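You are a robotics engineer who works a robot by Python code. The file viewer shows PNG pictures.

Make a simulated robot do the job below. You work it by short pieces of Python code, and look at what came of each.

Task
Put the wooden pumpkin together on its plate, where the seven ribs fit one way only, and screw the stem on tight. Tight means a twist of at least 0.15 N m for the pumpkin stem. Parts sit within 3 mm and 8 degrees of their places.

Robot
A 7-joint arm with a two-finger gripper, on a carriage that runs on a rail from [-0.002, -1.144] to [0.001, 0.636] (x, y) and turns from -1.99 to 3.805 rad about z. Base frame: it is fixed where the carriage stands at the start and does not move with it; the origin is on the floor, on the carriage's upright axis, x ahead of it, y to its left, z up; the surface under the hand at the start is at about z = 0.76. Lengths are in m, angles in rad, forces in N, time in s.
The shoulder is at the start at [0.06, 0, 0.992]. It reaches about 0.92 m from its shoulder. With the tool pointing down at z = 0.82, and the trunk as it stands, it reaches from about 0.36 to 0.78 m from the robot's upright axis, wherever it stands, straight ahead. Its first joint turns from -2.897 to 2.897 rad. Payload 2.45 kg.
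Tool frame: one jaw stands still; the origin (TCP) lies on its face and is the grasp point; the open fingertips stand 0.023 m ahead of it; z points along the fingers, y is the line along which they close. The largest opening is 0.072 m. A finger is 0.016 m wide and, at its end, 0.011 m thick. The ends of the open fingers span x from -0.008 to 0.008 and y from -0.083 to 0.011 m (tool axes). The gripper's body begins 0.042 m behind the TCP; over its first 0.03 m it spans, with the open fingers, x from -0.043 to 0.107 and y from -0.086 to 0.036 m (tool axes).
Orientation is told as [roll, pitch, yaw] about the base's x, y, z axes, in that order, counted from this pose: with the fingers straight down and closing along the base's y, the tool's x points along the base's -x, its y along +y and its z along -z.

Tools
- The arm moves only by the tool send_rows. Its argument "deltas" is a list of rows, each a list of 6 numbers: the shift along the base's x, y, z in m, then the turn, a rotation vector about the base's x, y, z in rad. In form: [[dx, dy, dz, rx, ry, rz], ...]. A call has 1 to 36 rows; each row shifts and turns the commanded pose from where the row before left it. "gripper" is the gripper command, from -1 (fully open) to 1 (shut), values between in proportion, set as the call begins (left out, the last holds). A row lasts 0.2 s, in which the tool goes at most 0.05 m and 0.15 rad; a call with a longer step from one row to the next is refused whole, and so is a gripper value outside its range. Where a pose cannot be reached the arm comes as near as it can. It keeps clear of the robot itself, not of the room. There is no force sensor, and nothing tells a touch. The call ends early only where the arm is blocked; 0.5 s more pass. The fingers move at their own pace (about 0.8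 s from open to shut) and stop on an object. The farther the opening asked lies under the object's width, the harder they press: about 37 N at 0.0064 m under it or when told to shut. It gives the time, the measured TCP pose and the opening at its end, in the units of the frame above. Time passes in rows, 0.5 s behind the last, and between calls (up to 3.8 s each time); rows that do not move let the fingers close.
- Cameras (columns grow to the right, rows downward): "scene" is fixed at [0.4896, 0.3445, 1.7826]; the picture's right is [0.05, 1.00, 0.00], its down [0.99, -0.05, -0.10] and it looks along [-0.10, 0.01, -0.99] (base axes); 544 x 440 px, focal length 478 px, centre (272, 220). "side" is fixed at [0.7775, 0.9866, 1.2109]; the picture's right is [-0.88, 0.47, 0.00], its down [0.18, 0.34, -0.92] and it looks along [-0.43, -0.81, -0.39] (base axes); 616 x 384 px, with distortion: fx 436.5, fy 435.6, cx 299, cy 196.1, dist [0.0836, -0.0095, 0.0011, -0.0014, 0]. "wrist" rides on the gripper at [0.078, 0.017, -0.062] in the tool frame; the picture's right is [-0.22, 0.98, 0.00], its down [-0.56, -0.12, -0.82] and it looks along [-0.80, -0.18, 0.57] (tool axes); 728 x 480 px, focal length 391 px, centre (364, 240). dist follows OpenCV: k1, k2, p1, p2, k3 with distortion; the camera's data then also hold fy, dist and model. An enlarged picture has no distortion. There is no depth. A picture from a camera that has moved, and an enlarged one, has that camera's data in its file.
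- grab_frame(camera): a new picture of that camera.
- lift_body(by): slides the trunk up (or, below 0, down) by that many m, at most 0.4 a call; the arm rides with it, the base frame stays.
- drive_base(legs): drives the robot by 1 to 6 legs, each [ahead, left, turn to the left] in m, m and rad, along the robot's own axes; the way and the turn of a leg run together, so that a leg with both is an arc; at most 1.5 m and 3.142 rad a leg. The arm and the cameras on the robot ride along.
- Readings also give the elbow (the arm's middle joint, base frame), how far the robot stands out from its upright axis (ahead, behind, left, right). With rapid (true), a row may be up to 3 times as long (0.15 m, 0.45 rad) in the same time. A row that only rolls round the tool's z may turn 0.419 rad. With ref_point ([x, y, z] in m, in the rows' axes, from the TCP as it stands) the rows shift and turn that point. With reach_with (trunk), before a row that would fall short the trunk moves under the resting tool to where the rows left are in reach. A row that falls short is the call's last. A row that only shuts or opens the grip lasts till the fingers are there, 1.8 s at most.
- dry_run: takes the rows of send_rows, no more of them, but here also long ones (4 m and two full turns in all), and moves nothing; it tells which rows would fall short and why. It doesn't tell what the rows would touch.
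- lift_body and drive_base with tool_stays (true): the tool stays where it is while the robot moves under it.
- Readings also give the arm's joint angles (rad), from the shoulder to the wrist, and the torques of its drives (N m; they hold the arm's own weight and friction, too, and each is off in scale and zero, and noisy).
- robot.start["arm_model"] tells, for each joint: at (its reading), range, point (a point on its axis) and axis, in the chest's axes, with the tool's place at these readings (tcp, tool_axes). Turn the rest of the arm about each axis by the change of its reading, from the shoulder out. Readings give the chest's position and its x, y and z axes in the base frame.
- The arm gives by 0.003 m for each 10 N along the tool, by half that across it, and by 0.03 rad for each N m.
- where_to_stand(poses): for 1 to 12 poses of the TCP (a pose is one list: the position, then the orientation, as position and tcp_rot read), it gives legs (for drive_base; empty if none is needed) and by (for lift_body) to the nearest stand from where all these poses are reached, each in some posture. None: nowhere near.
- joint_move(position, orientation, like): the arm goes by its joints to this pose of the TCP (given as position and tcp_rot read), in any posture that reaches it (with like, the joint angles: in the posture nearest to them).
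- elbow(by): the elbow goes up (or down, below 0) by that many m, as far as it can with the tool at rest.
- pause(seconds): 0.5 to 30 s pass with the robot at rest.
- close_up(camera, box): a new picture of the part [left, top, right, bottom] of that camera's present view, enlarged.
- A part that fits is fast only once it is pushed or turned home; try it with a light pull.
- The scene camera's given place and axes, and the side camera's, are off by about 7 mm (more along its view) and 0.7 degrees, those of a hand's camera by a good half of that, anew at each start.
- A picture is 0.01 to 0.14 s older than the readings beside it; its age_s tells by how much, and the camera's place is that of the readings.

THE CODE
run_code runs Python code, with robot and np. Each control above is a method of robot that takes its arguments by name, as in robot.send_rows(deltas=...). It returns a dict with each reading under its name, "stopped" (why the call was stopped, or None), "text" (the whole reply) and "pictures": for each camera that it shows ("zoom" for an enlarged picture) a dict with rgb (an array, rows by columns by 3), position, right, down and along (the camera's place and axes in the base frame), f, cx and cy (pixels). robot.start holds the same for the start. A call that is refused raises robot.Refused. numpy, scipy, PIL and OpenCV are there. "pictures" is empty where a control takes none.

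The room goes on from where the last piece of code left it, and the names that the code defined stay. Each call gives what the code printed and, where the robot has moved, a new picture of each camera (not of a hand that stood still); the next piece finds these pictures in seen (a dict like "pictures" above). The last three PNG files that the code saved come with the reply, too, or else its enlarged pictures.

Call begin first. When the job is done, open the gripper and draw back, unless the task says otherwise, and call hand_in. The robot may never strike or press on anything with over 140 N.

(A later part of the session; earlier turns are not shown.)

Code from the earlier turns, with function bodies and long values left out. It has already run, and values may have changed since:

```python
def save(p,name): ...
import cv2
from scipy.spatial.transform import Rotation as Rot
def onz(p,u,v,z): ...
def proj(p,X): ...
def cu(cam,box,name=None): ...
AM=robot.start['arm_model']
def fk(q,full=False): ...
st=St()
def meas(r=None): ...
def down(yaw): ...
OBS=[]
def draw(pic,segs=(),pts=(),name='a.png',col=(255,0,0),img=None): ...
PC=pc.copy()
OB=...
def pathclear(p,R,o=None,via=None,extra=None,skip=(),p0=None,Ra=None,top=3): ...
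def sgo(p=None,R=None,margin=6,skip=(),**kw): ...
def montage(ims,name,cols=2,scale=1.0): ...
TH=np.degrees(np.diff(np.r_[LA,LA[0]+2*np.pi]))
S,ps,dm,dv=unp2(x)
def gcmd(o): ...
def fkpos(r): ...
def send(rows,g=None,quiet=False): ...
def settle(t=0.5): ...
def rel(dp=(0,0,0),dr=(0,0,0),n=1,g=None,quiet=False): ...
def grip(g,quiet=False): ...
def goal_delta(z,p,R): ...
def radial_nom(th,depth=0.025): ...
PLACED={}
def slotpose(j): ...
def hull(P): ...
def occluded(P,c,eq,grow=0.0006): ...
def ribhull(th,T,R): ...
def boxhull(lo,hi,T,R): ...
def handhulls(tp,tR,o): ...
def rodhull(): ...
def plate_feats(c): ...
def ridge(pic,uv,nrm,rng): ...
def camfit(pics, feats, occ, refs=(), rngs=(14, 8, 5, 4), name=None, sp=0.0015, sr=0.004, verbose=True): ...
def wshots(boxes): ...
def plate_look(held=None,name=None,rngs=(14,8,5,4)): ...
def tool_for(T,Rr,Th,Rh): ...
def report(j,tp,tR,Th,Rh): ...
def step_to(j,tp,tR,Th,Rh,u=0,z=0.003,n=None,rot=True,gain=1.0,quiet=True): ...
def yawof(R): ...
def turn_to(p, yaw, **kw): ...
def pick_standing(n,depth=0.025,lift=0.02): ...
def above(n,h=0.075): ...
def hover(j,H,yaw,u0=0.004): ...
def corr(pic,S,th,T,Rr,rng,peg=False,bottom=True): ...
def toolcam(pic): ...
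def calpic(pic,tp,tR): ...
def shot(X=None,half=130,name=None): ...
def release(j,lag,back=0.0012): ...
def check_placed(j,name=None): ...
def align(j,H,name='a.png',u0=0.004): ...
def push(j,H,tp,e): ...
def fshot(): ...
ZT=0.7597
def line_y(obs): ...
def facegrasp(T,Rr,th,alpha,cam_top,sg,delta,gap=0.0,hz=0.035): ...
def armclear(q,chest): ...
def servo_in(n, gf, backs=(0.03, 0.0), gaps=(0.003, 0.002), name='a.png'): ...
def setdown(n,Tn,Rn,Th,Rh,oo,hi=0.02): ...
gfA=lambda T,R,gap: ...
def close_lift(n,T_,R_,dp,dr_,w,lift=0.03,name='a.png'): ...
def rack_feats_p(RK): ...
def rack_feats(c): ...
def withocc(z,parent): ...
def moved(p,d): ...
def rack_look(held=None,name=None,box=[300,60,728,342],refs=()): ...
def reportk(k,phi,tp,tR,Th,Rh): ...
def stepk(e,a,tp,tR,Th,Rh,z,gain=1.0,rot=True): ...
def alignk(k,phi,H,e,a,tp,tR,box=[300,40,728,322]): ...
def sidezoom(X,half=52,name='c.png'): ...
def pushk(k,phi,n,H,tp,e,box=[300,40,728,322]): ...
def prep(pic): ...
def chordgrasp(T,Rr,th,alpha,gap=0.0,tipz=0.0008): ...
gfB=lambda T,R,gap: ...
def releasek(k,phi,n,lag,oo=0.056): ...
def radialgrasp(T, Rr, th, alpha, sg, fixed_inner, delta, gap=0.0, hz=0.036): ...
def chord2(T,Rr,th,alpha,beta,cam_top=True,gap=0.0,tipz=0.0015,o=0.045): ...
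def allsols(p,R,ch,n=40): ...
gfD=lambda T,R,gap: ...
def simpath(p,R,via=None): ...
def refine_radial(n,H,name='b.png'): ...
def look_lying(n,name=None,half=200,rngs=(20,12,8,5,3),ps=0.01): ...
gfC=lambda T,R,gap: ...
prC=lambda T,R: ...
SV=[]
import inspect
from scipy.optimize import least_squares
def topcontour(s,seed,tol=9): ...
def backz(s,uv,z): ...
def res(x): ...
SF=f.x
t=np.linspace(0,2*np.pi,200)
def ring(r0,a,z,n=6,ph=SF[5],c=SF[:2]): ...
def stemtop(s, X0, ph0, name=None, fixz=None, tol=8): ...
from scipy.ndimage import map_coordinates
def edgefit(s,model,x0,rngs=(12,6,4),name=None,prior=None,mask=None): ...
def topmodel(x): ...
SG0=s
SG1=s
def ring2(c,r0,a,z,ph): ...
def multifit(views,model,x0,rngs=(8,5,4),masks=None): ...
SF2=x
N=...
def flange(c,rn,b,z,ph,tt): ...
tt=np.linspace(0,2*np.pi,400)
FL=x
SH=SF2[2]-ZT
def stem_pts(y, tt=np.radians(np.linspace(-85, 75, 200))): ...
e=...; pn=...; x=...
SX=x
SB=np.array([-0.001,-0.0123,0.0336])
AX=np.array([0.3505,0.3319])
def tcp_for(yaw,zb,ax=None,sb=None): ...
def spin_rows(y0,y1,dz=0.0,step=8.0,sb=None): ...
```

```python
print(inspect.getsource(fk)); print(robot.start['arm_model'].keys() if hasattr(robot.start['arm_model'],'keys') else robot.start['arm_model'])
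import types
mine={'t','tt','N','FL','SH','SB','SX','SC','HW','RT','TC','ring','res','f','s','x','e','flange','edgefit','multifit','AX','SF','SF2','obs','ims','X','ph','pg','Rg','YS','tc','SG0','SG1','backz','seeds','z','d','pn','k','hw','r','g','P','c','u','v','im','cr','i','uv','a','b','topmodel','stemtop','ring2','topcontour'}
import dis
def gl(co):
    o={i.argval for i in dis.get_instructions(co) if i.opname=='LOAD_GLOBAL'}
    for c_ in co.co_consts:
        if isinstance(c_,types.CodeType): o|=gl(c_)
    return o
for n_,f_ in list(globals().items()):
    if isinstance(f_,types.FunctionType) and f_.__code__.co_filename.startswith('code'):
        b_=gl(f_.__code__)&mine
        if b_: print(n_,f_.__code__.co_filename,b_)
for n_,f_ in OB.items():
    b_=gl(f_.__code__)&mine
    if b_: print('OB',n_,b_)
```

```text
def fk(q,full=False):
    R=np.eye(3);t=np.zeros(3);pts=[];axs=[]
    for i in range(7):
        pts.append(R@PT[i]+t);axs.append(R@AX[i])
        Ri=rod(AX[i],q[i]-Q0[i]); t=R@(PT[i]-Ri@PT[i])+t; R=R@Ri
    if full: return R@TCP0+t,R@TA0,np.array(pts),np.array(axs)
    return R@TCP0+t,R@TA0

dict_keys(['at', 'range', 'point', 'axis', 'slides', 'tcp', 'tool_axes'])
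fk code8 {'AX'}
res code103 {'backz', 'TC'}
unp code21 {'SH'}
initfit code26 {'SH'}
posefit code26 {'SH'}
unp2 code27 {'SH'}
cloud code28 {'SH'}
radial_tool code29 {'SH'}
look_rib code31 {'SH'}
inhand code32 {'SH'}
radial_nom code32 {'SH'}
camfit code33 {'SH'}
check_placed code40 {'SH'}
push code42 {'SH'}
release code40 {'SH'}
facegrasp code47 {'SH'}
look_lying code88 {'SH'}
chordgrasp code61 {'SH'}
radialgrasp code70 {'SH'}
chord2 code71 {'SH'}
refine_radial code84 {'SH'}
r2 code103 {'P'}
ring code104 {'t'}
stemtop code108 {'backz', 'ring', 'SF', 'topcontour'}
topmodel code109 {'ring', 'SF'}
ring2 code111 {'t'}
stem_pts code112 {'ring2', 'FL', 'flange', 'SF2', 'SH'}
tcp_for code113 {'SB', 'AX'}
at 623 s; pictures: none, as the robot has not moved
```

```python
import linecache,re
AXR=np.array([0.3505,0.3319]); AX=np.array(AM['axis'],float); AX/=np.linalg.norm(AX,axis=1)[:,None]
STH=SF2[2]-ZT
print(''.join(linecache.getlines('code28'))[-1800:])
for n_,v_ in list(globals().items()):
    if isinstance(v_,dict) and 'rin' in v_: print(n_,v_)
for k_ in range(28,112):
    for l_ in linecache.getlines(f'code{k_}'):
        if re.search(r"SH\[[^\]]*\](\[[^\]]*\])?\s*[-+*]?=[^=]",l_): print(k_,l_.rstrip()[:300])
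```

```text
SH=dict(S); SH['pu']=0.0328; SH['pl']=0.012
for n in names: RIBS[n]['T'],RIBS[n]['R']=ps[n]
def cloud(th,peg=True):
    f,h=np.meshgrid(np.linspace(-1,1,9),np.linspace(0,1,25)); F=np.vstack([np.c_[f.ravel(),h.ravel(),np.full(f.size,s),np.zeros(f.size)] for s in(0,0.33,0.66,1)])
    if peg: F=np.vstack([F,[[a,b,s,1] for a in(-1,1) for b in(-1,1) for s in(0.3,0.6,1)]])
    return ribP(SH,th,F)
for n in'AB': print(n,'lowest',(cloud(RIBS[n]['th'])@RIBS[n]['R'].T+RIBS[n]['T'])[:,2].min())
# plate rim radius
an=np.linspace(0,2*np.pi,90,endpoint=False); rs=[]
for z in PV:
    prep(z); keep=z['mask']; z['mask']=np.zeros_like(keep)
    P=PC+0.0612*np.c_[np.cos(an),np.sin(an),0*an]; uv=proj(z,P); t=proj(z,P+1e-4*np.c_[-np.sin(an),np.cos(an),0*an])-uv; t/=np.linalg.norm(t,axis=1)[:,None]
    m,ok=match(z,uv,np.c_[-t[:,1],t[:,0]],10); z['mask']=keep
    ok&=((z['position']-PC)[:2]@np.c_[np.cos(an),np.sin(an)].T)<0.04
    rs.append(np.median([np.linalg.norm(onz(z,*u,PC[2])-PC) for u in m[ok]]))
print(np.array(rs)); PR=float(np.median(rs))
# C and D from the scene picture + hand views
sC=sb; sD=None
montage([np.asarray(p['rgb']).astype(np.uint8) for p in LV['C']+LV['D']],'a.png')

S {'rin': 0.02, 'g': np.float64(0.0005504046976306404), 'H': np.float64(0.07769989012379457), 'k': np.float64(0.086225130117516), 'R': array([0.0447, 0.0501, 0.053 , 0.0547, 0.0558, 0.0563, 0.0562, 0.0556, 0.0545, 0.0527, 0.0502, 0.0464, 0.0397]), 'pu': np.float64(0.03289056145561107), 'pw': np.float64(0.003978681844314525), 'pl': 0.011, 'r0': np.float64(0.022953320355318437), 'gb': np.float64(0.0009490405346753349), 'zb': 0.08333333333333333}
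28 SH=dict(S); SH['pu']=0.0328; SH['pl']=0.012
at 623 s; pictures: none, as the robot has not moved
```

```python
SH=dict(S); SH['pu']=0.0328; SH['pl']=0.012
T200=np.linspace(0,2*np.pi,200)
def ring2(c,r0,a,z,ph):
    r=r0+a*np.cos(6*(T200-ph)); return np.c_[c[0]+r*np.cos(T200),c[1]+r*np.sin(T200),z+0*T200]
def stem_pts(y,tt=np.radians(np.linspace(-85,75,200))):
    Rm=Rot.from_rotvec([y[3],y[4],0]).as_matrix()
    top=ring2((0,0),SF2[3],SF2[4],-STH,y[5]); fl=flange((0,0),FL[0],FL[1],-(FL[2]-ZT),y[6],tt)
    return [top@Rm.T+y[:3],fl@Rm.T+y[:3]]
def tcp_for(yaw,zb,ax=None,sb=None):
    ax=AXR if ax is None else ax; sb=SB if sb is None else sb
    return np.r_[ax,zb]-down(yaw)@sb
def spin_rows(y0,y1,dz=0.0,step=8.0,sb=None):
    sb=SB if sb is None else sb
    n=max(1,int(np.ceil(abs(y1-y0)/step))); ys=np.linspace(y0,y1,n+1); rows=[]
    for a,b in zip(ys[:-1],ys[1:]):
        d=-(down(b)-down(a))@sb+[0,0,dz/n]; rows.append([float(v) for v in np.r_[d,0,0,np.radians(b-a)]])
    return rows
print(st.p,meas()[0],fkpos(st.last),yawof(st.R))
turn_to(tcp_for(180,0.895),180,v=0.025)
print(robot.dry_run(deltas=spin_rows(180,-130,step=10))['text'])
print(robot.dry_run(deltas=spin_rows(180,230,step=10))['text'])
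```

```text
[0.4022 0.1962 0.935 ] [0.4019 0.1971 0.9345] [0.4018 0.1971 0.9356] 138.7
clear [(25.0, 'held', 'p6'), (25.1, 'held', 'p2')] at [0.3522 0.3212 0.929 ] [   0.2    0.5 -179.7] err mm [0.7 1.6 0.4] mrad [-3. -8.  6.] open 0.0254 q [ 0.25  0.5   1.06  2.31 -0.93  0.81 -2.02]
every row is in reach
every row is in reach
at 625 s; pictures: scene, wrist, side
```

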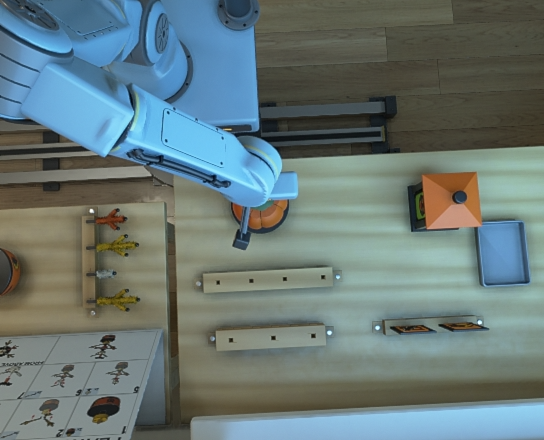

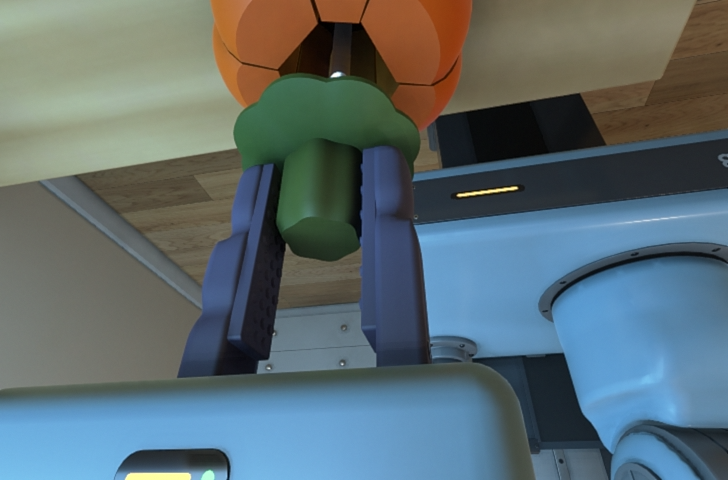

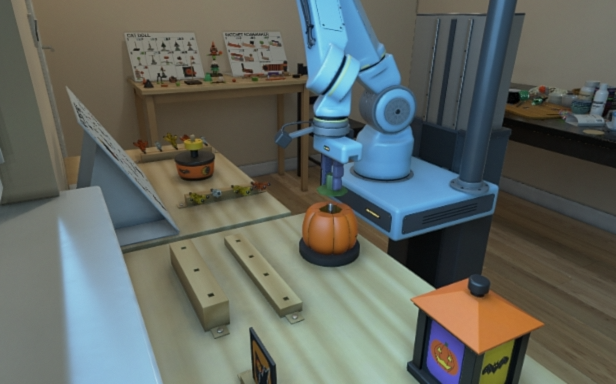

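```python
from scipy.spatial import ConvexHull
def stemhull(tp,tR,sb=None):
    sb=SB if sb is None else sb; a=T200[::8]
    P=np.vstack([np.c_[r_*np.cos(a),r_*np.sin(a),z_+0*a] for r_,z_ in[(0.031,0.0),(0.031,-0.004),(0.014,-0.036)]])+sb
    return ConvexHull(P@tR.T+tp).equations
def plate_look2(name=None,rngs=(14,8,5,4),verbose=True,onrod=None):
    settle(); o=st.last['opening']; pics=wshots([[110,0,610,330]])
    def occ(tp,tR):
        h=stemhull(tp,tR) if onrod is None else stemhull(np.r_[AXR,onrod],down(0),np.zeros(3))
        return handhulls(tp,tR,o)+[rodhull(),h]
    return camfit(pics,plate_feats,occ,[(TH[j],*PLACED[j]) for j in PLACED],name=name,rngs=rngs,verbose=verbose)
sgo(tcp_for(180,0.874),v=0.01,skip=('rod',))
tp,tR=plate_look2('a.png'); print('stem bottom',(tp+tR@SB).round(4),'axis',tR[:,2].round(4),'meas',(meas()[0]+meas()[1]@SB).round(4))
z=sidezoom([PC[0],PC[1],0.875],half=30,name='c.png')
print(pathclear(tcp_for(-130,0.856),down(-130),via=[0,0,np.radians(-310)],p0=tcp_for(180,0.856),Ra=down(180),skip=('rod',),top=6))
```

```text
clear [(18.0, 'held', 'p0'), (18.0, 'held', 'p1')] at [0.3511 0.3201 0.9074] [   0.2    0.3 -179.8] err mm [-0.4  0.5 -0.2] mrad [-3. -5.  4.] open 0.0254 q [ 0.2   0.53  0.99  2.34 -0.99  0.75 -1.93]
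cam n [ 0  0 60] med 0.44 inl 1.00 dx [ 0.1 -0.  -0.6 -0.8  0.5 -0.7] sd [0.3 0.3 0.4 3.6 3.9 3.8]
stem bottom [0.3504 0.3322 0.8733] axis [ 0.0067 -0.0049 -1.    ] meas [0.3508 0.3331 0.8736]
[(10.6, 'fix', 'p0'), (10.6, 'fix', 'p1'), (10.6, 'fix', 'p2'), (10.6, 'fix', 'p3'), (10.6, 'fix', 'p6'), (10.6, 'mov', 'p0')]
at 627 s; pictures: scene, wrist, side, a.png, c.png
```

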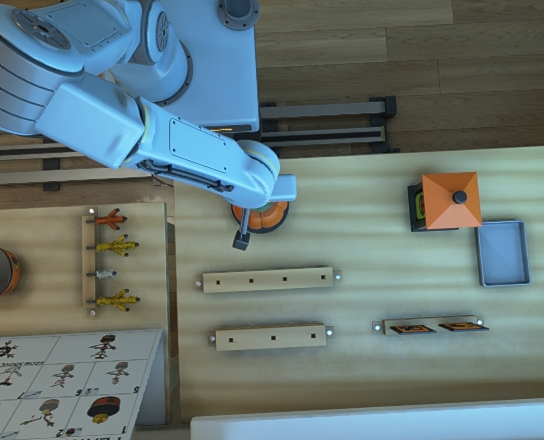

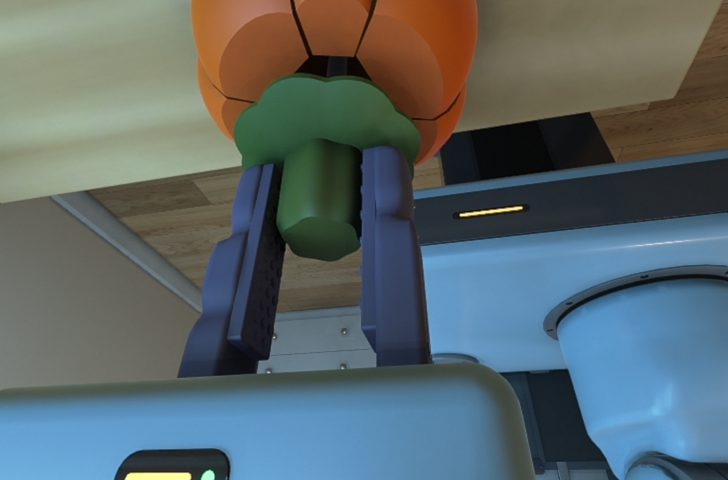

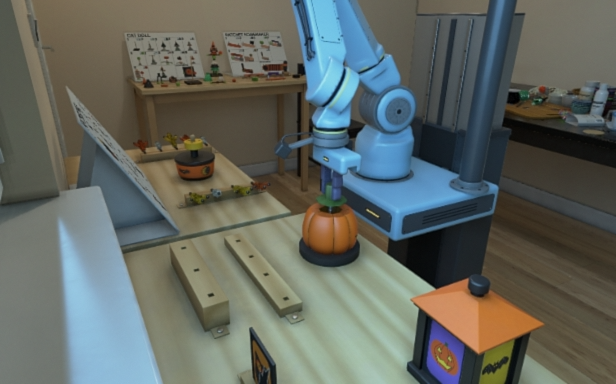

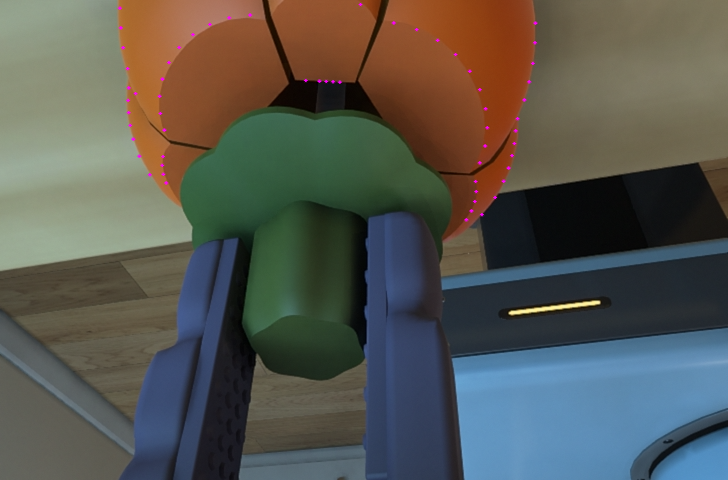

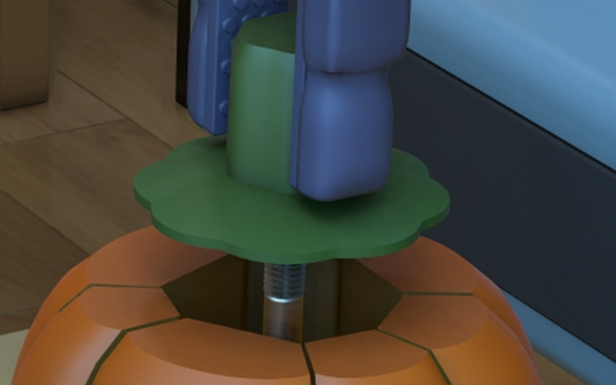

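```python
BOX=None
sd0=robot.grab_frame(camera='side')['pictures']['side']; u_,v_=proj(sd0,np.array([PC[0],PC[1]-0.006,0.872]))[0]
BOX=[round(u_-30),round(v_-19),round(u_+30),round(v_+19)]
def sview(name=None): return cu('side',BOX,name)
def green_ext(z):
    im=cv2.GaussianBlur(np.asarray(z['rgb']).astype(np.float32),(0,0),1.0); m=(im[...,1]>1.12*im[...,0])&(im[...,1]>1.08*im[...,2])
    m=cv2.morphologyEx(m.astype(np.uint8),cv2.MORPH_OPEN,np.ones((3,3),np.uint8))
    n,l,stt,_=cv2.connectedComponentsWithStats(m); k=1+np.argmax(stt[1:,4]); ys,xs=np.nonzero(l==k)
    a,b=xs.min(),xs.max(); return (a+b+1)/2,(ys[xs<=a+1].mean()+ys[xs>=b-1].mean()+1)/2,b-a+1,ys.max()+1
REH=[];ims=[]
def reh(y):
    tp,tR=plate_look2(verbose=False); z=sview(); ge=green_ext(z); mp,mR=meas()
    REH.append((y,tp,tR,mp,mR,ge,z,st.p.copy(),st.last['joint torques'],st.last['joint angles'])); ims.append(np.asarray(z['rgb']).astype(np.uint8))
    print(y,'vis',((tp+tR@SB-np.r_[AXR,0.874])*1e3).round(1),'meas',((mp+mR@SB-np.r_[AXR,0.874])*1e3).round(1),'cmd',((st.p+st.R@SB-np.r_[AXR,0.874])*1e3).round(1),'ax',(tR[:2,2]*1e3).round(0),'green',np.round(ge,1),'q',np.round(st.last['joint angles'],2),'tq',np.round(st.last['joint torques'],2))
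st.K=0
reh(180)
for a,b in[(180,105),(105,30),(30,-45),(-45,-120)]:
    send(spin_rows(a,b),quiet=True); reh(b)
montage(ims,'a.png',cols=3)
```

```text
180 vis [-0.   0.3 -0.7] meas [ 0.3  1.2 -0.4] cmd [-0.1  0.2 -0.1] ax [ 7. -5.] green [292.  176.8 312.  250. ] q [ 0.2   0.53  0.99  2.34 -0.99  0.76 -1.94] tq [ -0.32 -14.47   3.89  -4.24  -0.04  -0.27   0.05]
105 vis [ 0.8  0.2 -1.2] meas [ 0.5  0.2 -1.3] cmd [-0.1  0.2 -0.1] ax [-2. -3.] green [287.  181.4 310.  254. ] q [-0.05  0.42  0.7   2.35 -0.7   0.62 -0.81] tq [  0.25 -13.94   2.83  -4.73  -0.13  -0.23   0.05]
30 vis [ 1.4 -0.1 -0.7] meas [ 0.7 -0.7 -0.7] cmd [-0.1  0.2 -0.1] ax [-7. -0.] green [284.  186.9 302.  252. ] q [-0.32  0.38  0.4   2.31 -0.44  0.58  0.27] tq [ -0.04 -14.73   1.83  -4.24  -0.06  -0.07   0.  ]
-45 vis [ 0.9 -0.8 -1. ] meas [-0.6 -0.4 -1. ] cmd [-0.1  0.2 -0.1] ax [1. 7.] green [283.5 178.6 311.  250. ] q [-0.59  0.37  0.05  2.28 -0.17  0.56  1.28] tq [ -0.03 -15.68   0.93  -4.46  -0.04  -0.05   0.04]
-120 vis [ 0.7 -0.9 -1.8] meas [ 0.8 -0.3 -1.6] cmd [-0.1  0.2 -0.1] ax [7. 4.] green [284.  177.8 310.  251. ] q [-0.87  0.38 -0.34  2.3   0.11  0.56  2.27] tq [  0.14 -15.88  -0.51  -4.58   0.01  -0.07   0.07]
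at 639 s; pictures: scene, wrist, side, a.png
```

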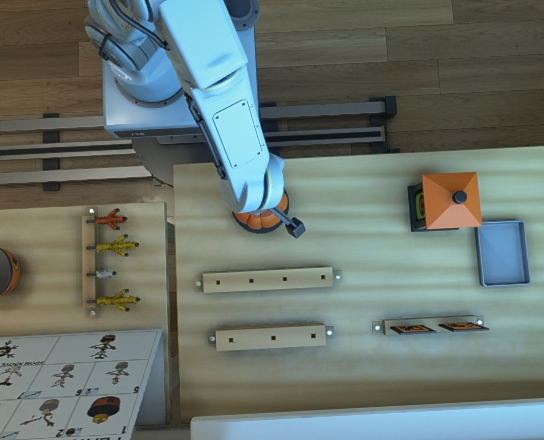

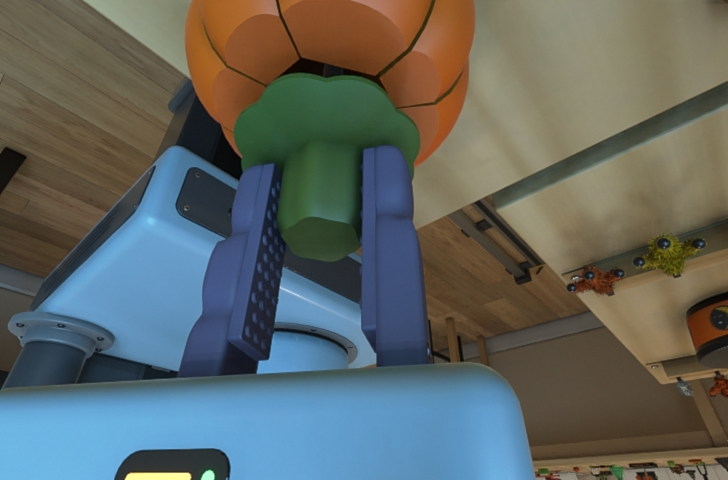

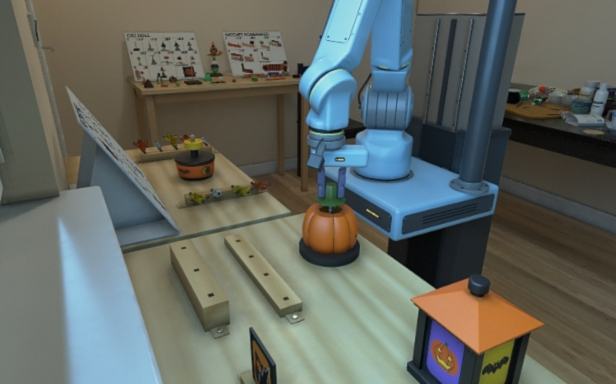

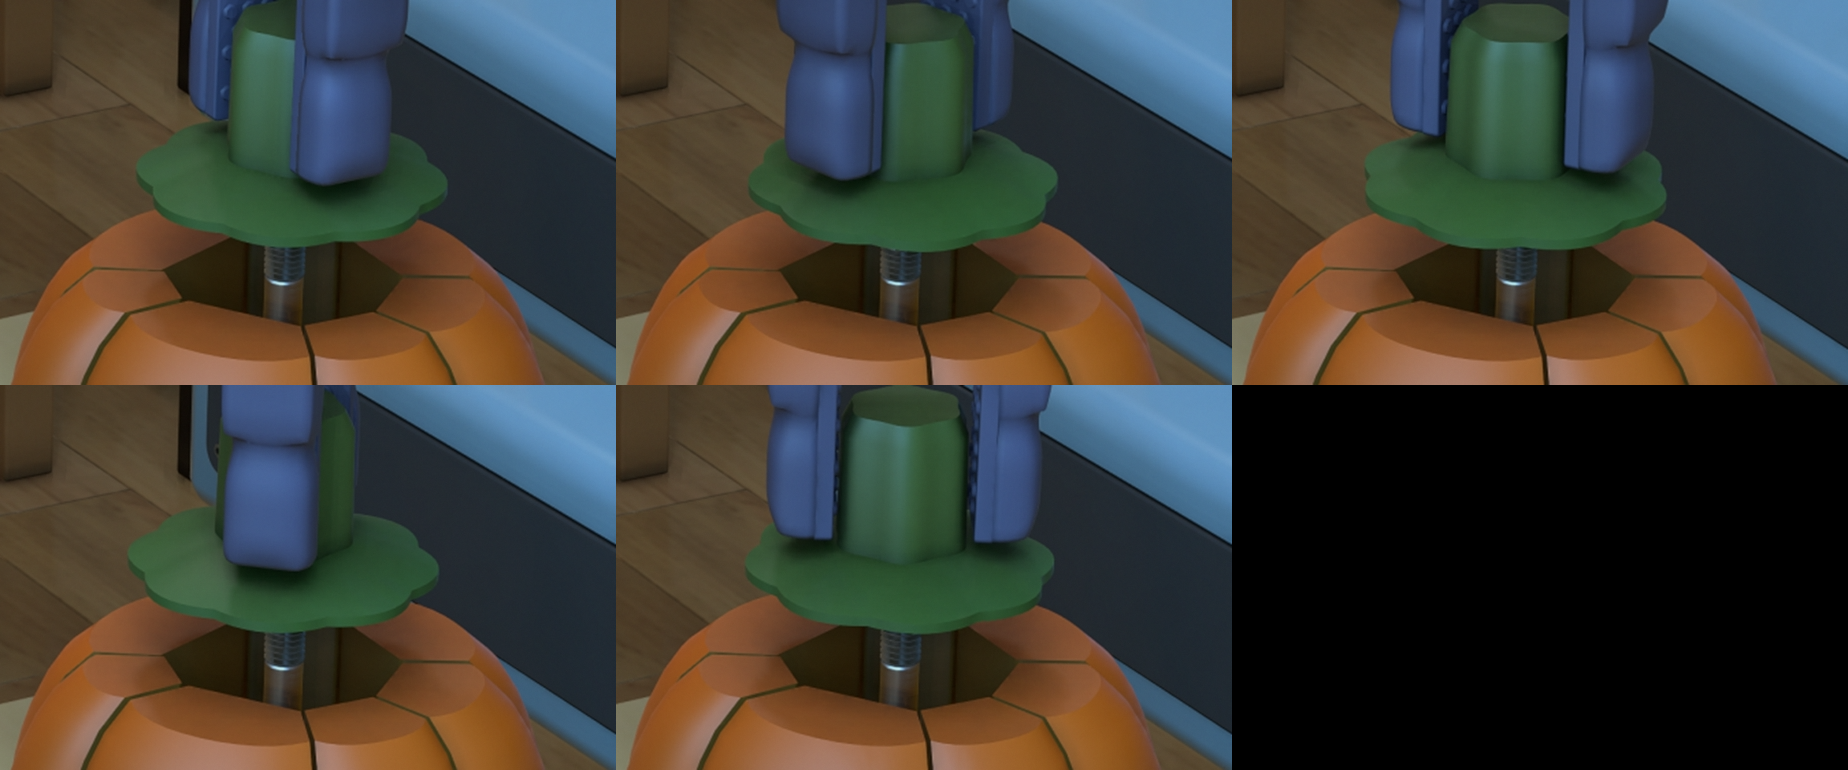

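```python
print(robot.dry_run(deltas=spin_rows(-120,-165,step=8))['text'])
print(pathclear(tcp_for(-160,0.856),down(-160),via=[0,0,np.radians(-370)],p0=tcp_for(210,0.856),Ra=down(210),o=0.04,skip=('rod','p0','p1','p2','p3','p4','p5','p6'),top=3))
send(spin_rows(-120,200)); YAW=200
def stem_xy():
    tp,tR=plate_look2(verbose=False); return tp+tR@SB
def obs_(tag='',keep=True):
    tp,tR=plate_look2(verbose=False); z=sview(); ge=green_ext(z); mp,mR=meas(); ref=np.r_[PC[:2],0.856]
    OBS.append((YAW,tp,tR,mp,mR,ge,z,st.p.copy(),st.last['joint torques'],st.last['joint angles']))
    ye=(yawof(mR)-yawof(st.R)+180)%360-180
    print(tag,YAW,'vis',((tp+tR@SB-ref)*1e3).round(1),'meas',((mp+mR@SB-ref)*1e3).round(1),'cmd',((st.p+st.R@SB-ref)*1e3).round(1),'yawerr %.1f'%ye,'green',np.round(ge,1),'tq',np.round(st.last['joint torques'],2),'o',st.last['opening'])
    return tp+tR@SB-ref,ge
OBS=[]
e_,ge=obs_()
rel((-e_[0],-e_[1],-0.003),n=2,quiet=True); e_,ge=obs_()
```

```text
every row is in reach
[(88.1, 'fix', 'plate'), (88.1, 'mov', 'plate'), (106.9, 'fix', 'table')]
at [0.3487 0.3196 0.9066] [  0.1   0.6 168.3] err mm [-0.1 -0.3 -0.9] mrad [-4. -9.  6.] open 0.0254 q [ 0.16  0.51  0.95  2.34 -0.95  0.73 -1.75]
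at [0.3557 0.3203 0.9075] [   0.2    0.2 -159.6] err mm [ 0.2 -0.5 -0.1] mrad [-1. -5.  8.] open 0.0254 q [ 0.25  0.58  1.07  2.33 -1.07  0.81 -2.25]
 200 vis [ 0.5 -0.1 17.4] meas [ 0.5 -0.2 17.6] cmd [-0.5  0.5 17.9] yawerr 0.3 green [287.5 178.7 307.  251. ] tq [  0.08 -14.77   4.4   -3.81   0.01  -0.26   0.16] o 0.0254
 200 vis [-0.1 -0.1 14.4] meas [ 0.4 -0.1 14.1] cmd [-1.1  0.6 14.9] yawerr 0.1 green [290.  192.8 306.  265. ] tq [ -0.1  -14.85   4.44  -3.72  -0.03  -0.23   0.09] o 0.0254
at 650 s; pictures: scene, wrist, side, 1333_zoom.png, 1337_zoom.png, 1338_zoom.png
```

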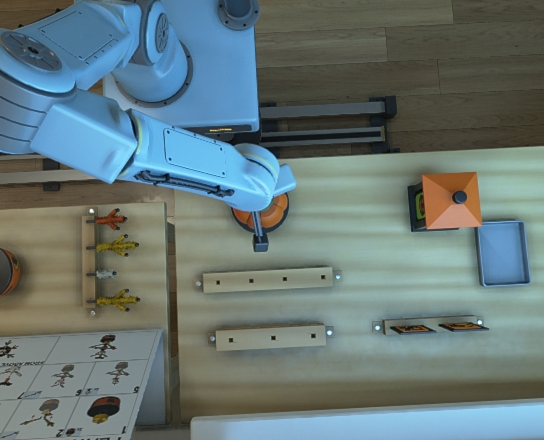

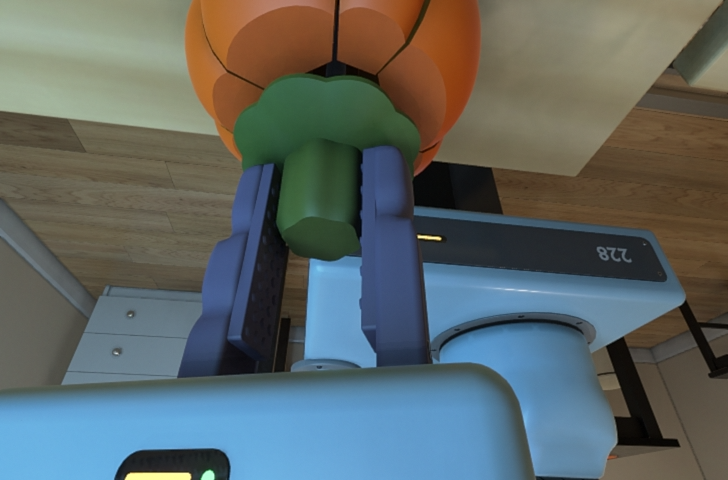

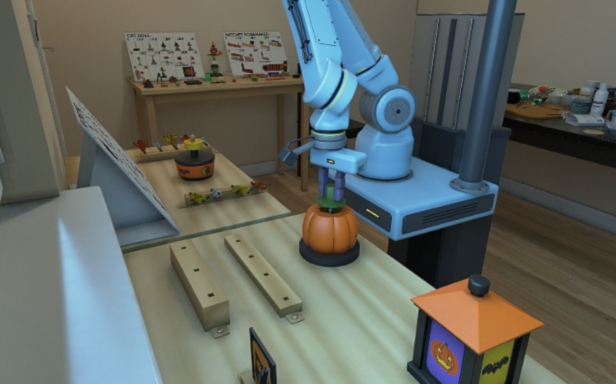

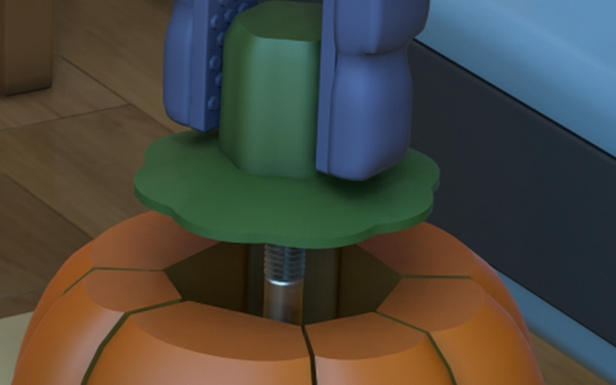

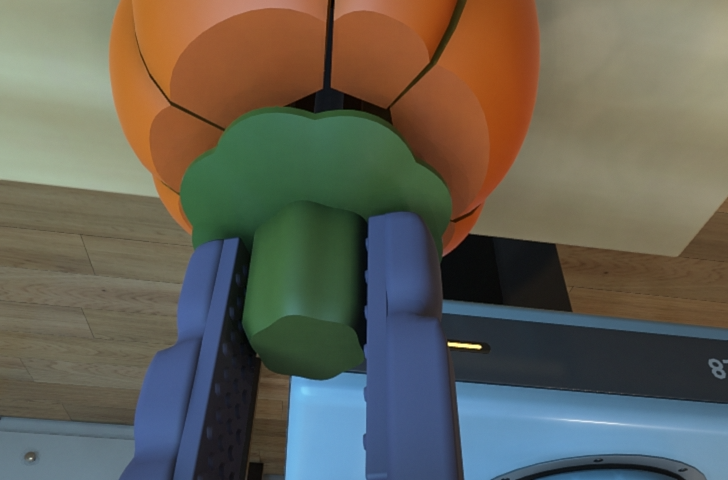

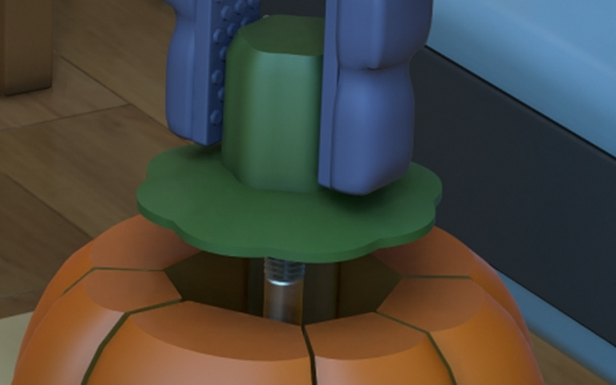

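```python
rel((0.0005,-0.0003,-0.001),n=1,quiet=True); e_,ge=obs_()
g0=ge[3]; z0=st.p[2]
for i_ in range(12):
    rel((0,0,-0.001),quiet=True); e_,ge=obs_()
    lag=(z0-st.p[2])*1e3-(ge[3]-g0)/4.75
    print('   lag %.1f'%lag)
    if lag>1.3: break
save(OBS[-1][6],'a.png')
```

```text
200 vis [ 0.9 -0.2 13.1] meas [ 0.7  0.3 12.6] cmd [-0.6  0.3 13.9] yawerr 0.1 green [285.  198.6 306.  271. ] tq [ -0.07 -15.23   4.38  -4.22   0.04  -0.22   0.1 ] o 0.0254
 200 vis [ 0.9 -0.2 12.2] meas [ 0.5 -0.4 11.5] cmd [-0.6  0.3 12.9] yawerr 0.1 green [285.  203.1 306.  276. ] tq [ -0.03 -15.02   4.58  -4.06  -0.03  -0.26   0.05] o 0.0254
   lag -0.1
 200 vis [ 0.8 -0.2 11.2] meas [ 0.8  0.3 12. ] cmd [-0.6  0.3 11.9] yawerr 0.1 green [284.  207.1 306.  281. ] tq [ -0.28 -15.02   4.48  -3.85  -0.01  -0.25   0.02] o 0.0254
   lag -0.1
 200 vis [ 0.8 -0.2 10. ] meas [ 0.  -0.5  9.6] cmd [-0.6  0.3 10.9] yawerr 0.1 green [284.5 212.2 305.  286. ] tq [ -0.24 -14.78   4.41  -3.67   0.01  -0.27   0.11] o 0.0254
   lag -0.2
 200 vis [ 0.8 -0.2  9.1] meas [0.2 0.8 8.7] cmd [-0.6  0.3  9.9] yawerr 0.1 green [284.5 217.7 305.  291. ] tq [ -0.34 -15.38   4.43  -4.04  -0.01  -0.27   0.09] o 0.0254
   lag -0.2
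 200 vis [ 0.8 -0.2  8. ] meas [ 0.2 -0.3  8.6] cmd [-0.6  0.3  8.9] yawerr 0.1 green [284.5 223.5 305.  296. ] tq [  0.16 -14.79   4.47  -4.08  -0.02  -0.27   0.07] o 0.0254
   lag -0.3
 200 vis [ 0.8 -0.3  7. ] meas [ 0.  -0.4  7.4] cmd [-0.6  0.3  7.9] yawerr 0.1 green [284.  227.6 304.  301. ] tq [ -0.03 -15.     4.69  -4.05  -0.02  -0.24   0.08] o 0.0254
   lag -0.3
 200 vis [ 0.9 -0.2  6. ] meas [ 0.5 -1.1  6.9] cmd [-0.6  0.3  6.9] yawerr 0.1 green [284.  231.6 304.  306. ] tq [ -0.34 -15.18   4.59  -3.92  -0.05  -0.26   0.09] o 0.0254
   lag -0.4
 200 vis [ 0.8 -0.2  5. ] meas [0.6 0.7 4.5] cmd [-0.6  0.3  5.9] yawerr 0.1 green [283.  237.9 302.  312. ] tq [ -0.06 -15.28   4.57  -3.89  -0.02  -0.28   0.11] o 0.0254
   lag -0.6
 200 vis [ 0.7 -0.2  3.8] meas [ 0.1 -0.4  4.4] cmd [-0.6  0.3  4.9] yawerr 0.1 green [283.  243.1 302.  316. ] tq [ -0.19 -15.41   4.53  -4.09  -0.04  -0.3    0.08] o 0.0254
   lag -0.5
 200 vis [ 0.7 -0.2  3.9] meas [ 0.1 -0.4  4.4] cmd [-0.6  0.3  3.9] yawerr 0.1 green [283.5 242.7 303.  317. ] tq [  0.36 -14.92   4.72  -4.05  -0.06  -0.32   0.11] o 0.0254
   lag 0.3
 200 vis [ 0.3 -0.2  2.3] meas [0.6 0.8 2.9] cmd [-0.6  0.3  2.9] yawerr 0.1 green [284.5 250.6 301.  323. ] tq [ -0.86 -15.29   5.15  -4.39  -0.01  -0.79   0.12] o 0.0254
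   lag 0.1
 200 vis [ 0.3 -0.2  2.3] meas [0.6 0.8 2.9] cmd [-0.6  0.3  1.9] yawerr 0.1 green [284.5 250.6 301.  323. ] tq [ -0.92 -14.44   4.83  -3.94   0.04  -0.89   0.05] o 0.0254
   lag 1.1
at 663 s; pictures: scene, wrist, side, a.png
```

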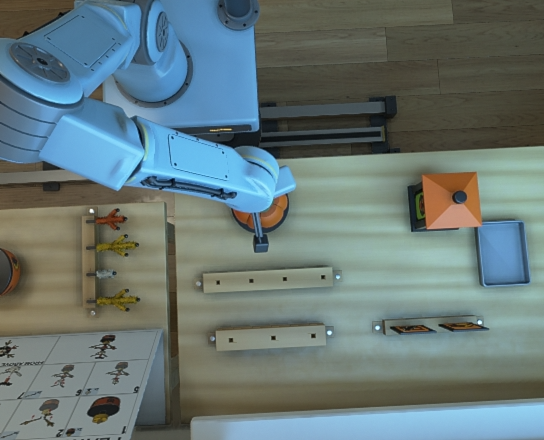

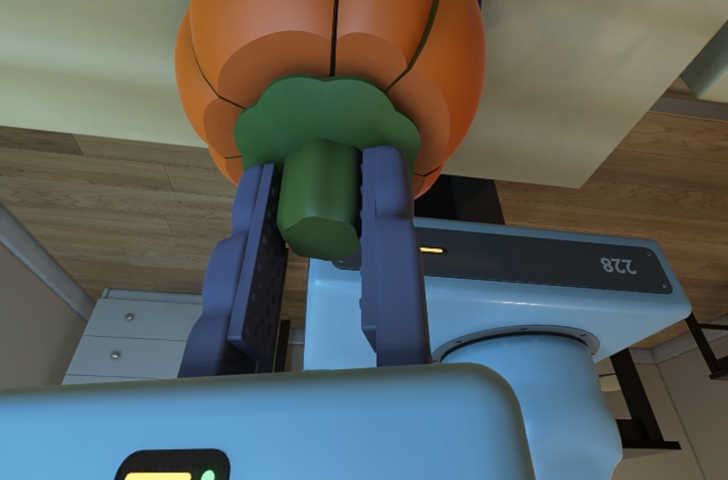

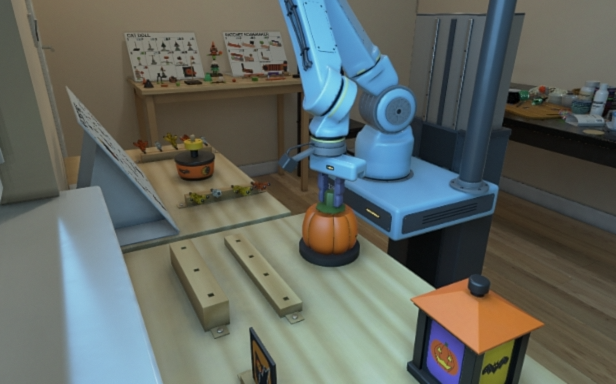

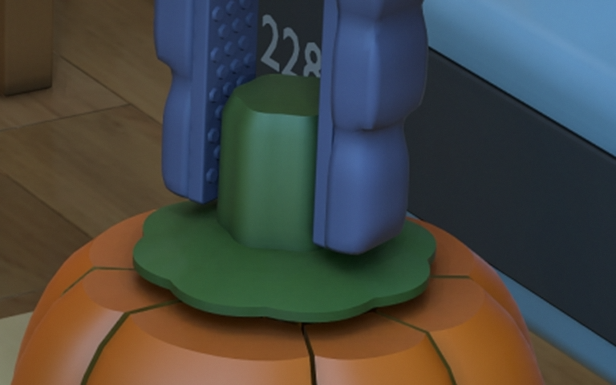

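```python
rel((0.0,0,-0.0007),quiet=True); e_,ge=obs_()
def spin(dy,pitch=0.00125,step=7.5):
    global YAW
    r=send(spin_rows(YAW,YAW+dy,dz=pitch*dy/360,step=step),quiet=True); YAW+=dy; return r
ims=[]
for i_ in range(4):
    spin(-30); e_,ge=obs_(); ims.append(np.asarray(OBS[-1][6]['rgb']).astype(np.uint8))
    if abs(st.last['joint torques'][6]-0.07)>0.25: break
montage(ims,'a.png',cols=2)
```

```text
200 vis [ 0.3 -0.2  2.3] meas [0.6 0.8 2.9] cmd [-0.6  0.3  1.2] yawerr 0.1 green [284.5 250.6 301.  323. ] tq [ -0.01 -13.75   4.02  -2.87  -0.06  -0.54   0.09] o 0.0254
 170 vis [ 0.2 -0.3  2. ] meas [ 0.6 -0.4  2.4] cmd [-0.6  0.3  1.1] yawerr 0.6 green [286.  250.8 302.  322. ] tq [  0.53 -14.68   3.39  -3.87  -0.2   -0.47   0.12] o 0.0254
 140 vis [ 0.1 -0.2  1.8] meas [-0.4  0.2  1.7] cmd [-0.6  0.3  1. ] yawerr 0.3 green [285.  250.9 308.  325. ] tq [ -0.62 -13.29   3.32  -3.76  -0.07  -0.68   0.1 ] o 0.0254
 110 vis [-0.1 -0.3  1.8] meas [-1.9 -1.7  1.4] cmd [-0.6  0.3  0.9] yawerr 0.2 green [284.5 251.9 301.  325. ] tq [ -0.1  -13.96   3.11  -5.02  -0.31  -0.76   0.03] o 0.0254
 80 vis [-0.4 -0.1  1.2] meas [-0.9 -0.   1.9] cmd [-0.6  0.3  0.8] yawerr 0.2 green [286.  252.1 302.  324. ] tq [ -0.02 -14.14   2.01  -5.41  -0.28  -0.81   0.09] o 0.0254
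at 670 s; pictures: scene, wrist, side, a.png
```

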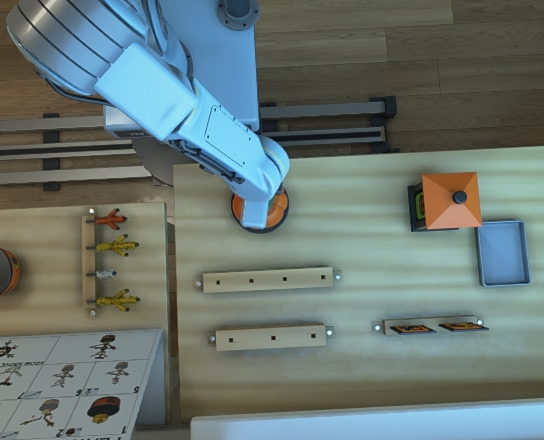

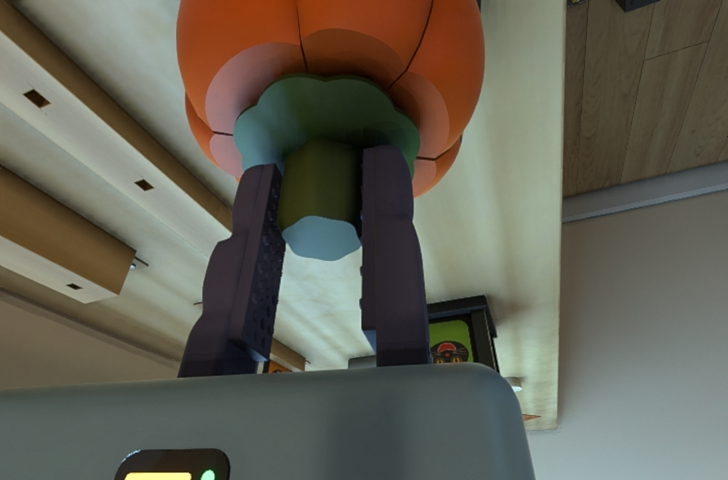

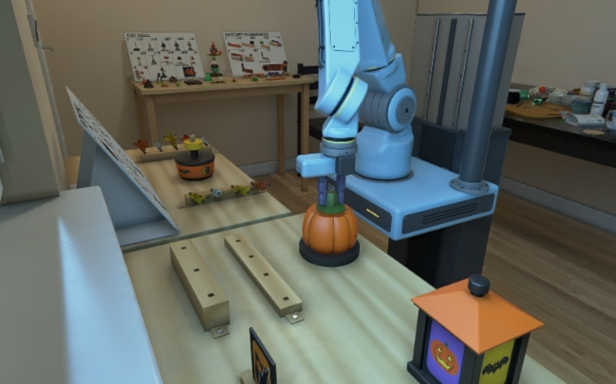

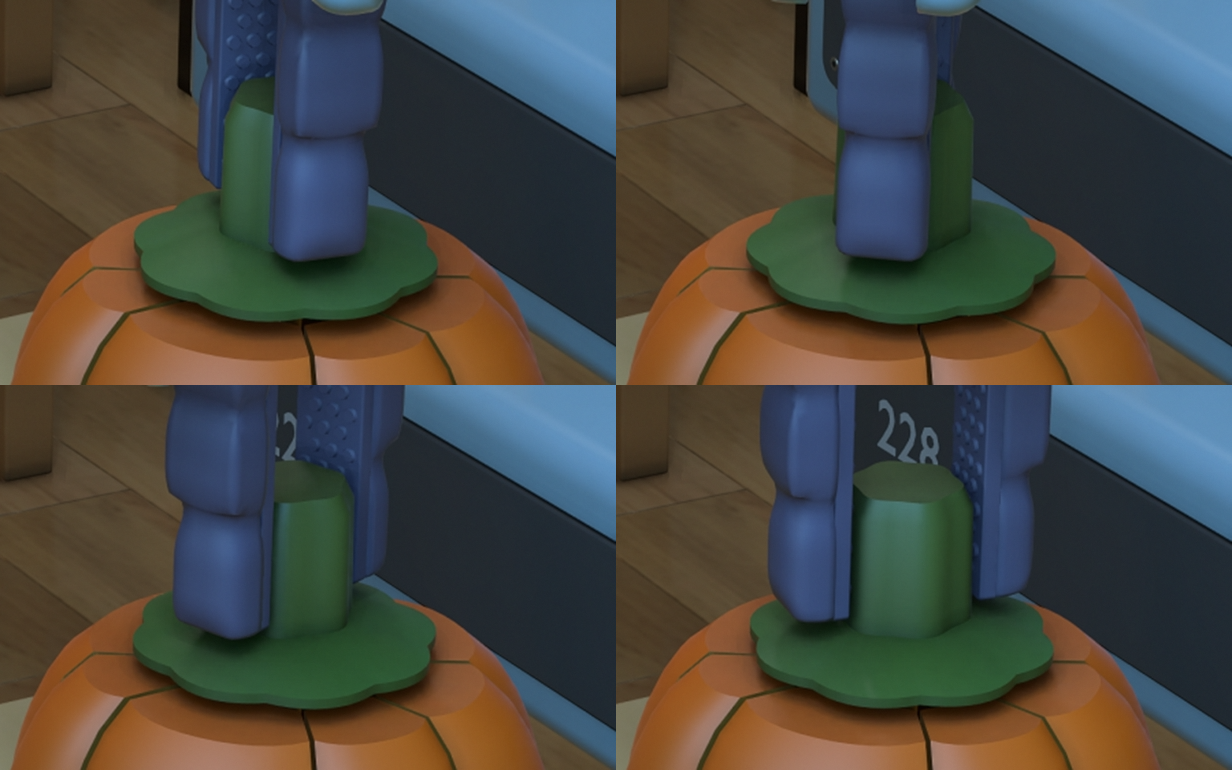

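```python
ims=[]
for i_ in range(8):
    spin(-30); e_,ge=obs_(); ims.append(np.asarray(OBS[-1][6]['rgb']).astype(np.uint8))
    if abs(st.last['joint torques'][6]-0.07)>0.2: break
print(st.last['joint angles'])
montage(ims[-4:],'a.png',cols=2)
```

```text
50 vis [-0.5 -0.4  1.8] meas [-1.2  0.5  0.9] cmd [-0.6  0.3  0.7] yawerr 0.2 green [285.  252.5 308.  326. ] tq [  0.73 -14.85   0.93  -4.61  -0.32  -0.53   0.04] o 0.0254
 20 vis [-0.4 -0.2  1.3] meas [-0.9  0.3  1.6] cmd [-0.6  0.3  0.6] yawerr 0.4 green [284.5 253.6 301.  326. ] tq [  0.43 -15.07   0.53  -3.69  -0.25  -0.2    0.04] o 0.0254
 -10 vis [-0.4 -0.   1.3] meas [-1.1  0.4  0.8] cmd [-0.6  0.3  0.5] yawerr 0.5 green [286.  253.9 302.  325. ] tq [  0.61 -15.63   0.74  -4.35  -0.15  -0.55  -0.02] o 0.0254
 -40 vis [-0.3  0.1  1.1] meas [-0.6  1.5  1.1] cmd [-0.6  0.3  0.4] yawerr 0.4 green [285.  254.1 308.  328. ] tq [  0.96 -15.19  -0.39  -4.08  -0.33  -0.44   0.1 ] o 0.0254
 -70 vis [-0.1  0.2  1.3] meas [-0.8  0.4  0.2] cmd [-0.6  0.3  0.3] yawerr 0.5 green [284.5 254.8 301.  328. ] tq [  0.46 -15.04  -0.09  -4.03  -0.05  -0.27   0.06] o 0.0254
 -100 vis [-0.   0.1  0.9] meas [0.3 0.6 0.9] cmd [-0.6  0.3  0.2] yawerr 0.6 green [285.5 255.  303.  327. ] tq [  0.89 -14.97  -1.35  -2.89  -0.25  -0.12   0.1 ] o 0.0254
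 -130 vis [-0.3 -0.1  0.1] meas [-0.3  0.1  0.9] cmd [-0.6  0.3  0.1] yawerr 0.3 green [284.5 255.8 307.  329. ] tq [  0.01 -15.66  -0.65  -3.8   -0.01  -0.02   0.03] o 0.0254
 -160 vis [ 0.2 -0.2  1. ] meas [-0.6 -1.3  0.9] cmd [-0.6  0.3 -0. ] yawerr 0.5 green [284.  256.4 300.  329. ] tq [  0.47 -15.31  -1.69  -4.78  -0.04  -0.28   0.08] o 0.0254
[-1.054, 0.445, -0.562, 2.34, 0.384, 0.538, 2.712]
at 683 s; pictures: scene, wrist, side, a.png
```

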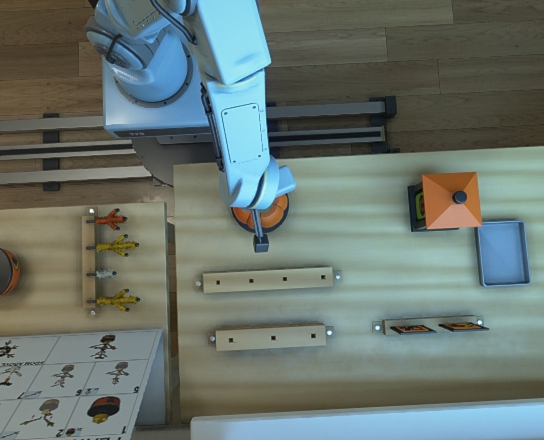

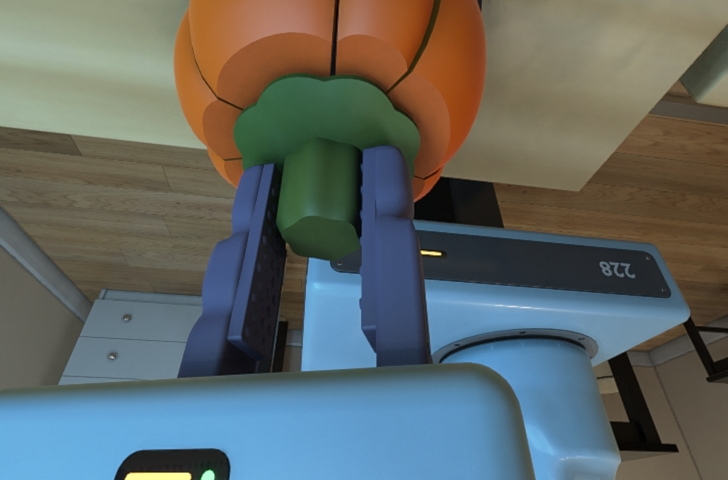

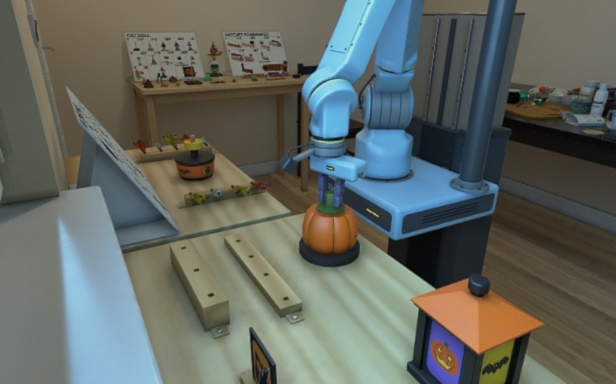

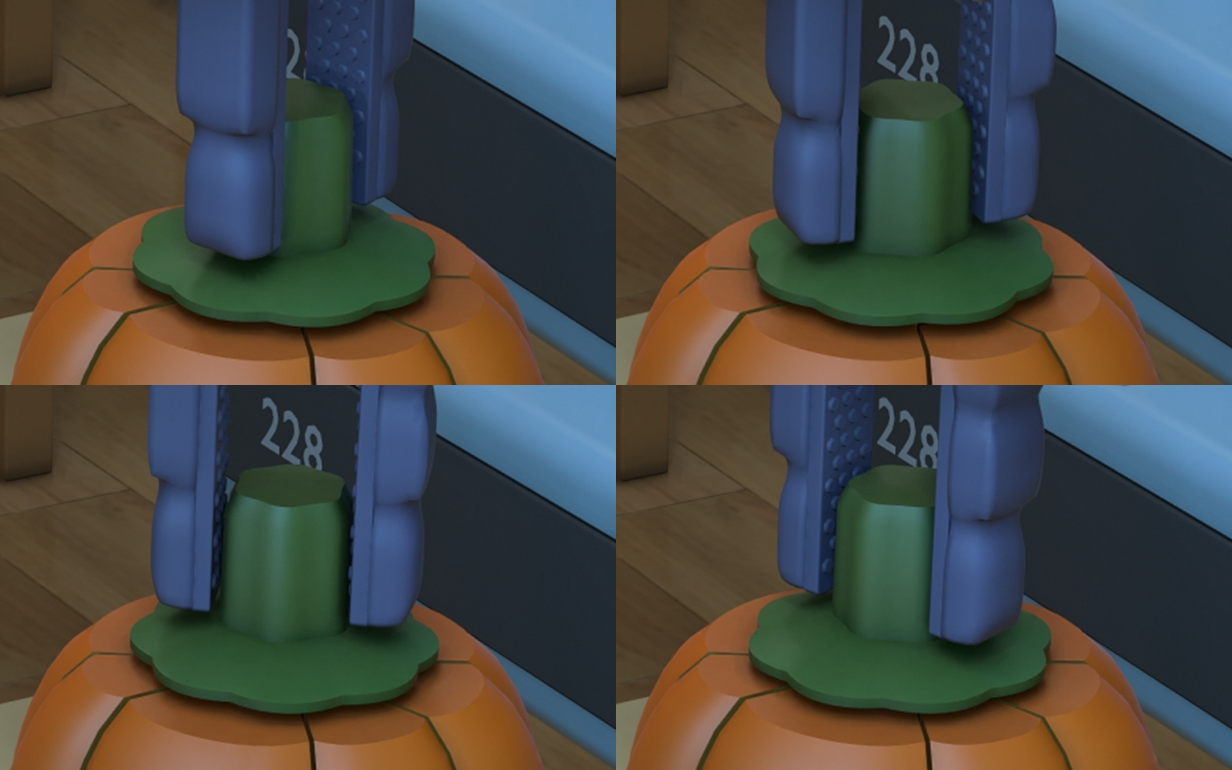

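```python
rel((0,0,0.0008),quiet=True)
grip(gcmd(0.040),quiet=True)
rel(st.R[:,1]*0.007+[0,0,0.001],n=2,quiet=True); SBO=SB+[0,-0.007,-0.000]
z1=sview(); print(green_ext(z1), st.last['opening'])
send(spin_rows(YAW,YAW+360,sb=SBO,step=8)); YAW+=360
settle(); z2=sview('b.png'); print(green_ext(z2))
s=shot(st.p+st.R@np.array([0,-0.018,0.014]),half=170,name='c.png'); tc=toolcam(s)
x,e=edgefit(tc,stem_pts,[-0.001,-0.0193,0.0346,0,0,SX[5],SX[6]],rngs=(14,8,4,3),name='a.png',prior=lambda y:[y[3]/0.01,y[4]/0.01]); print(x.round(4),np.degrees(x[3:]).round(1),e)
```

```text
(np.float64(284.0), np.float64(256.67391304347825), np.int64(300), np.int64(329)) 0.0406
at [0.3351 0.3185 0.8916] [  0.2   0.5 128.4] err mm [-0.6 -0.7  0.3] mrad [-9. -2.  7.] open 0.0406 q [-0.    0.46  0.75  2.39 -0.84  0.59 -1.07]
at [0.3577 0.3135 0.8913] [   0.3    0.5 -159.6] err mm [-0.1 -0.6 -0.1] mrad [ -3. -11.   6.] open 0.0406 q [ 0.2   0.59  0.98  2.34 -1.09  0.75 -2.22]
(np.float64(284.0), np.float64(257.94117647058823), np.int64(300), np.int64(329))
[      -0.0013       -0.019         0.0347        0.0263        0.0024        1.6063 21254483.0831] [1.5000e+00 1.0000e-01 9.2000e+01 1.2178e+09] 1.0000000000000115
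at 695 s; pictures: scene, wrist, side, b.png, c.png, a.png
```

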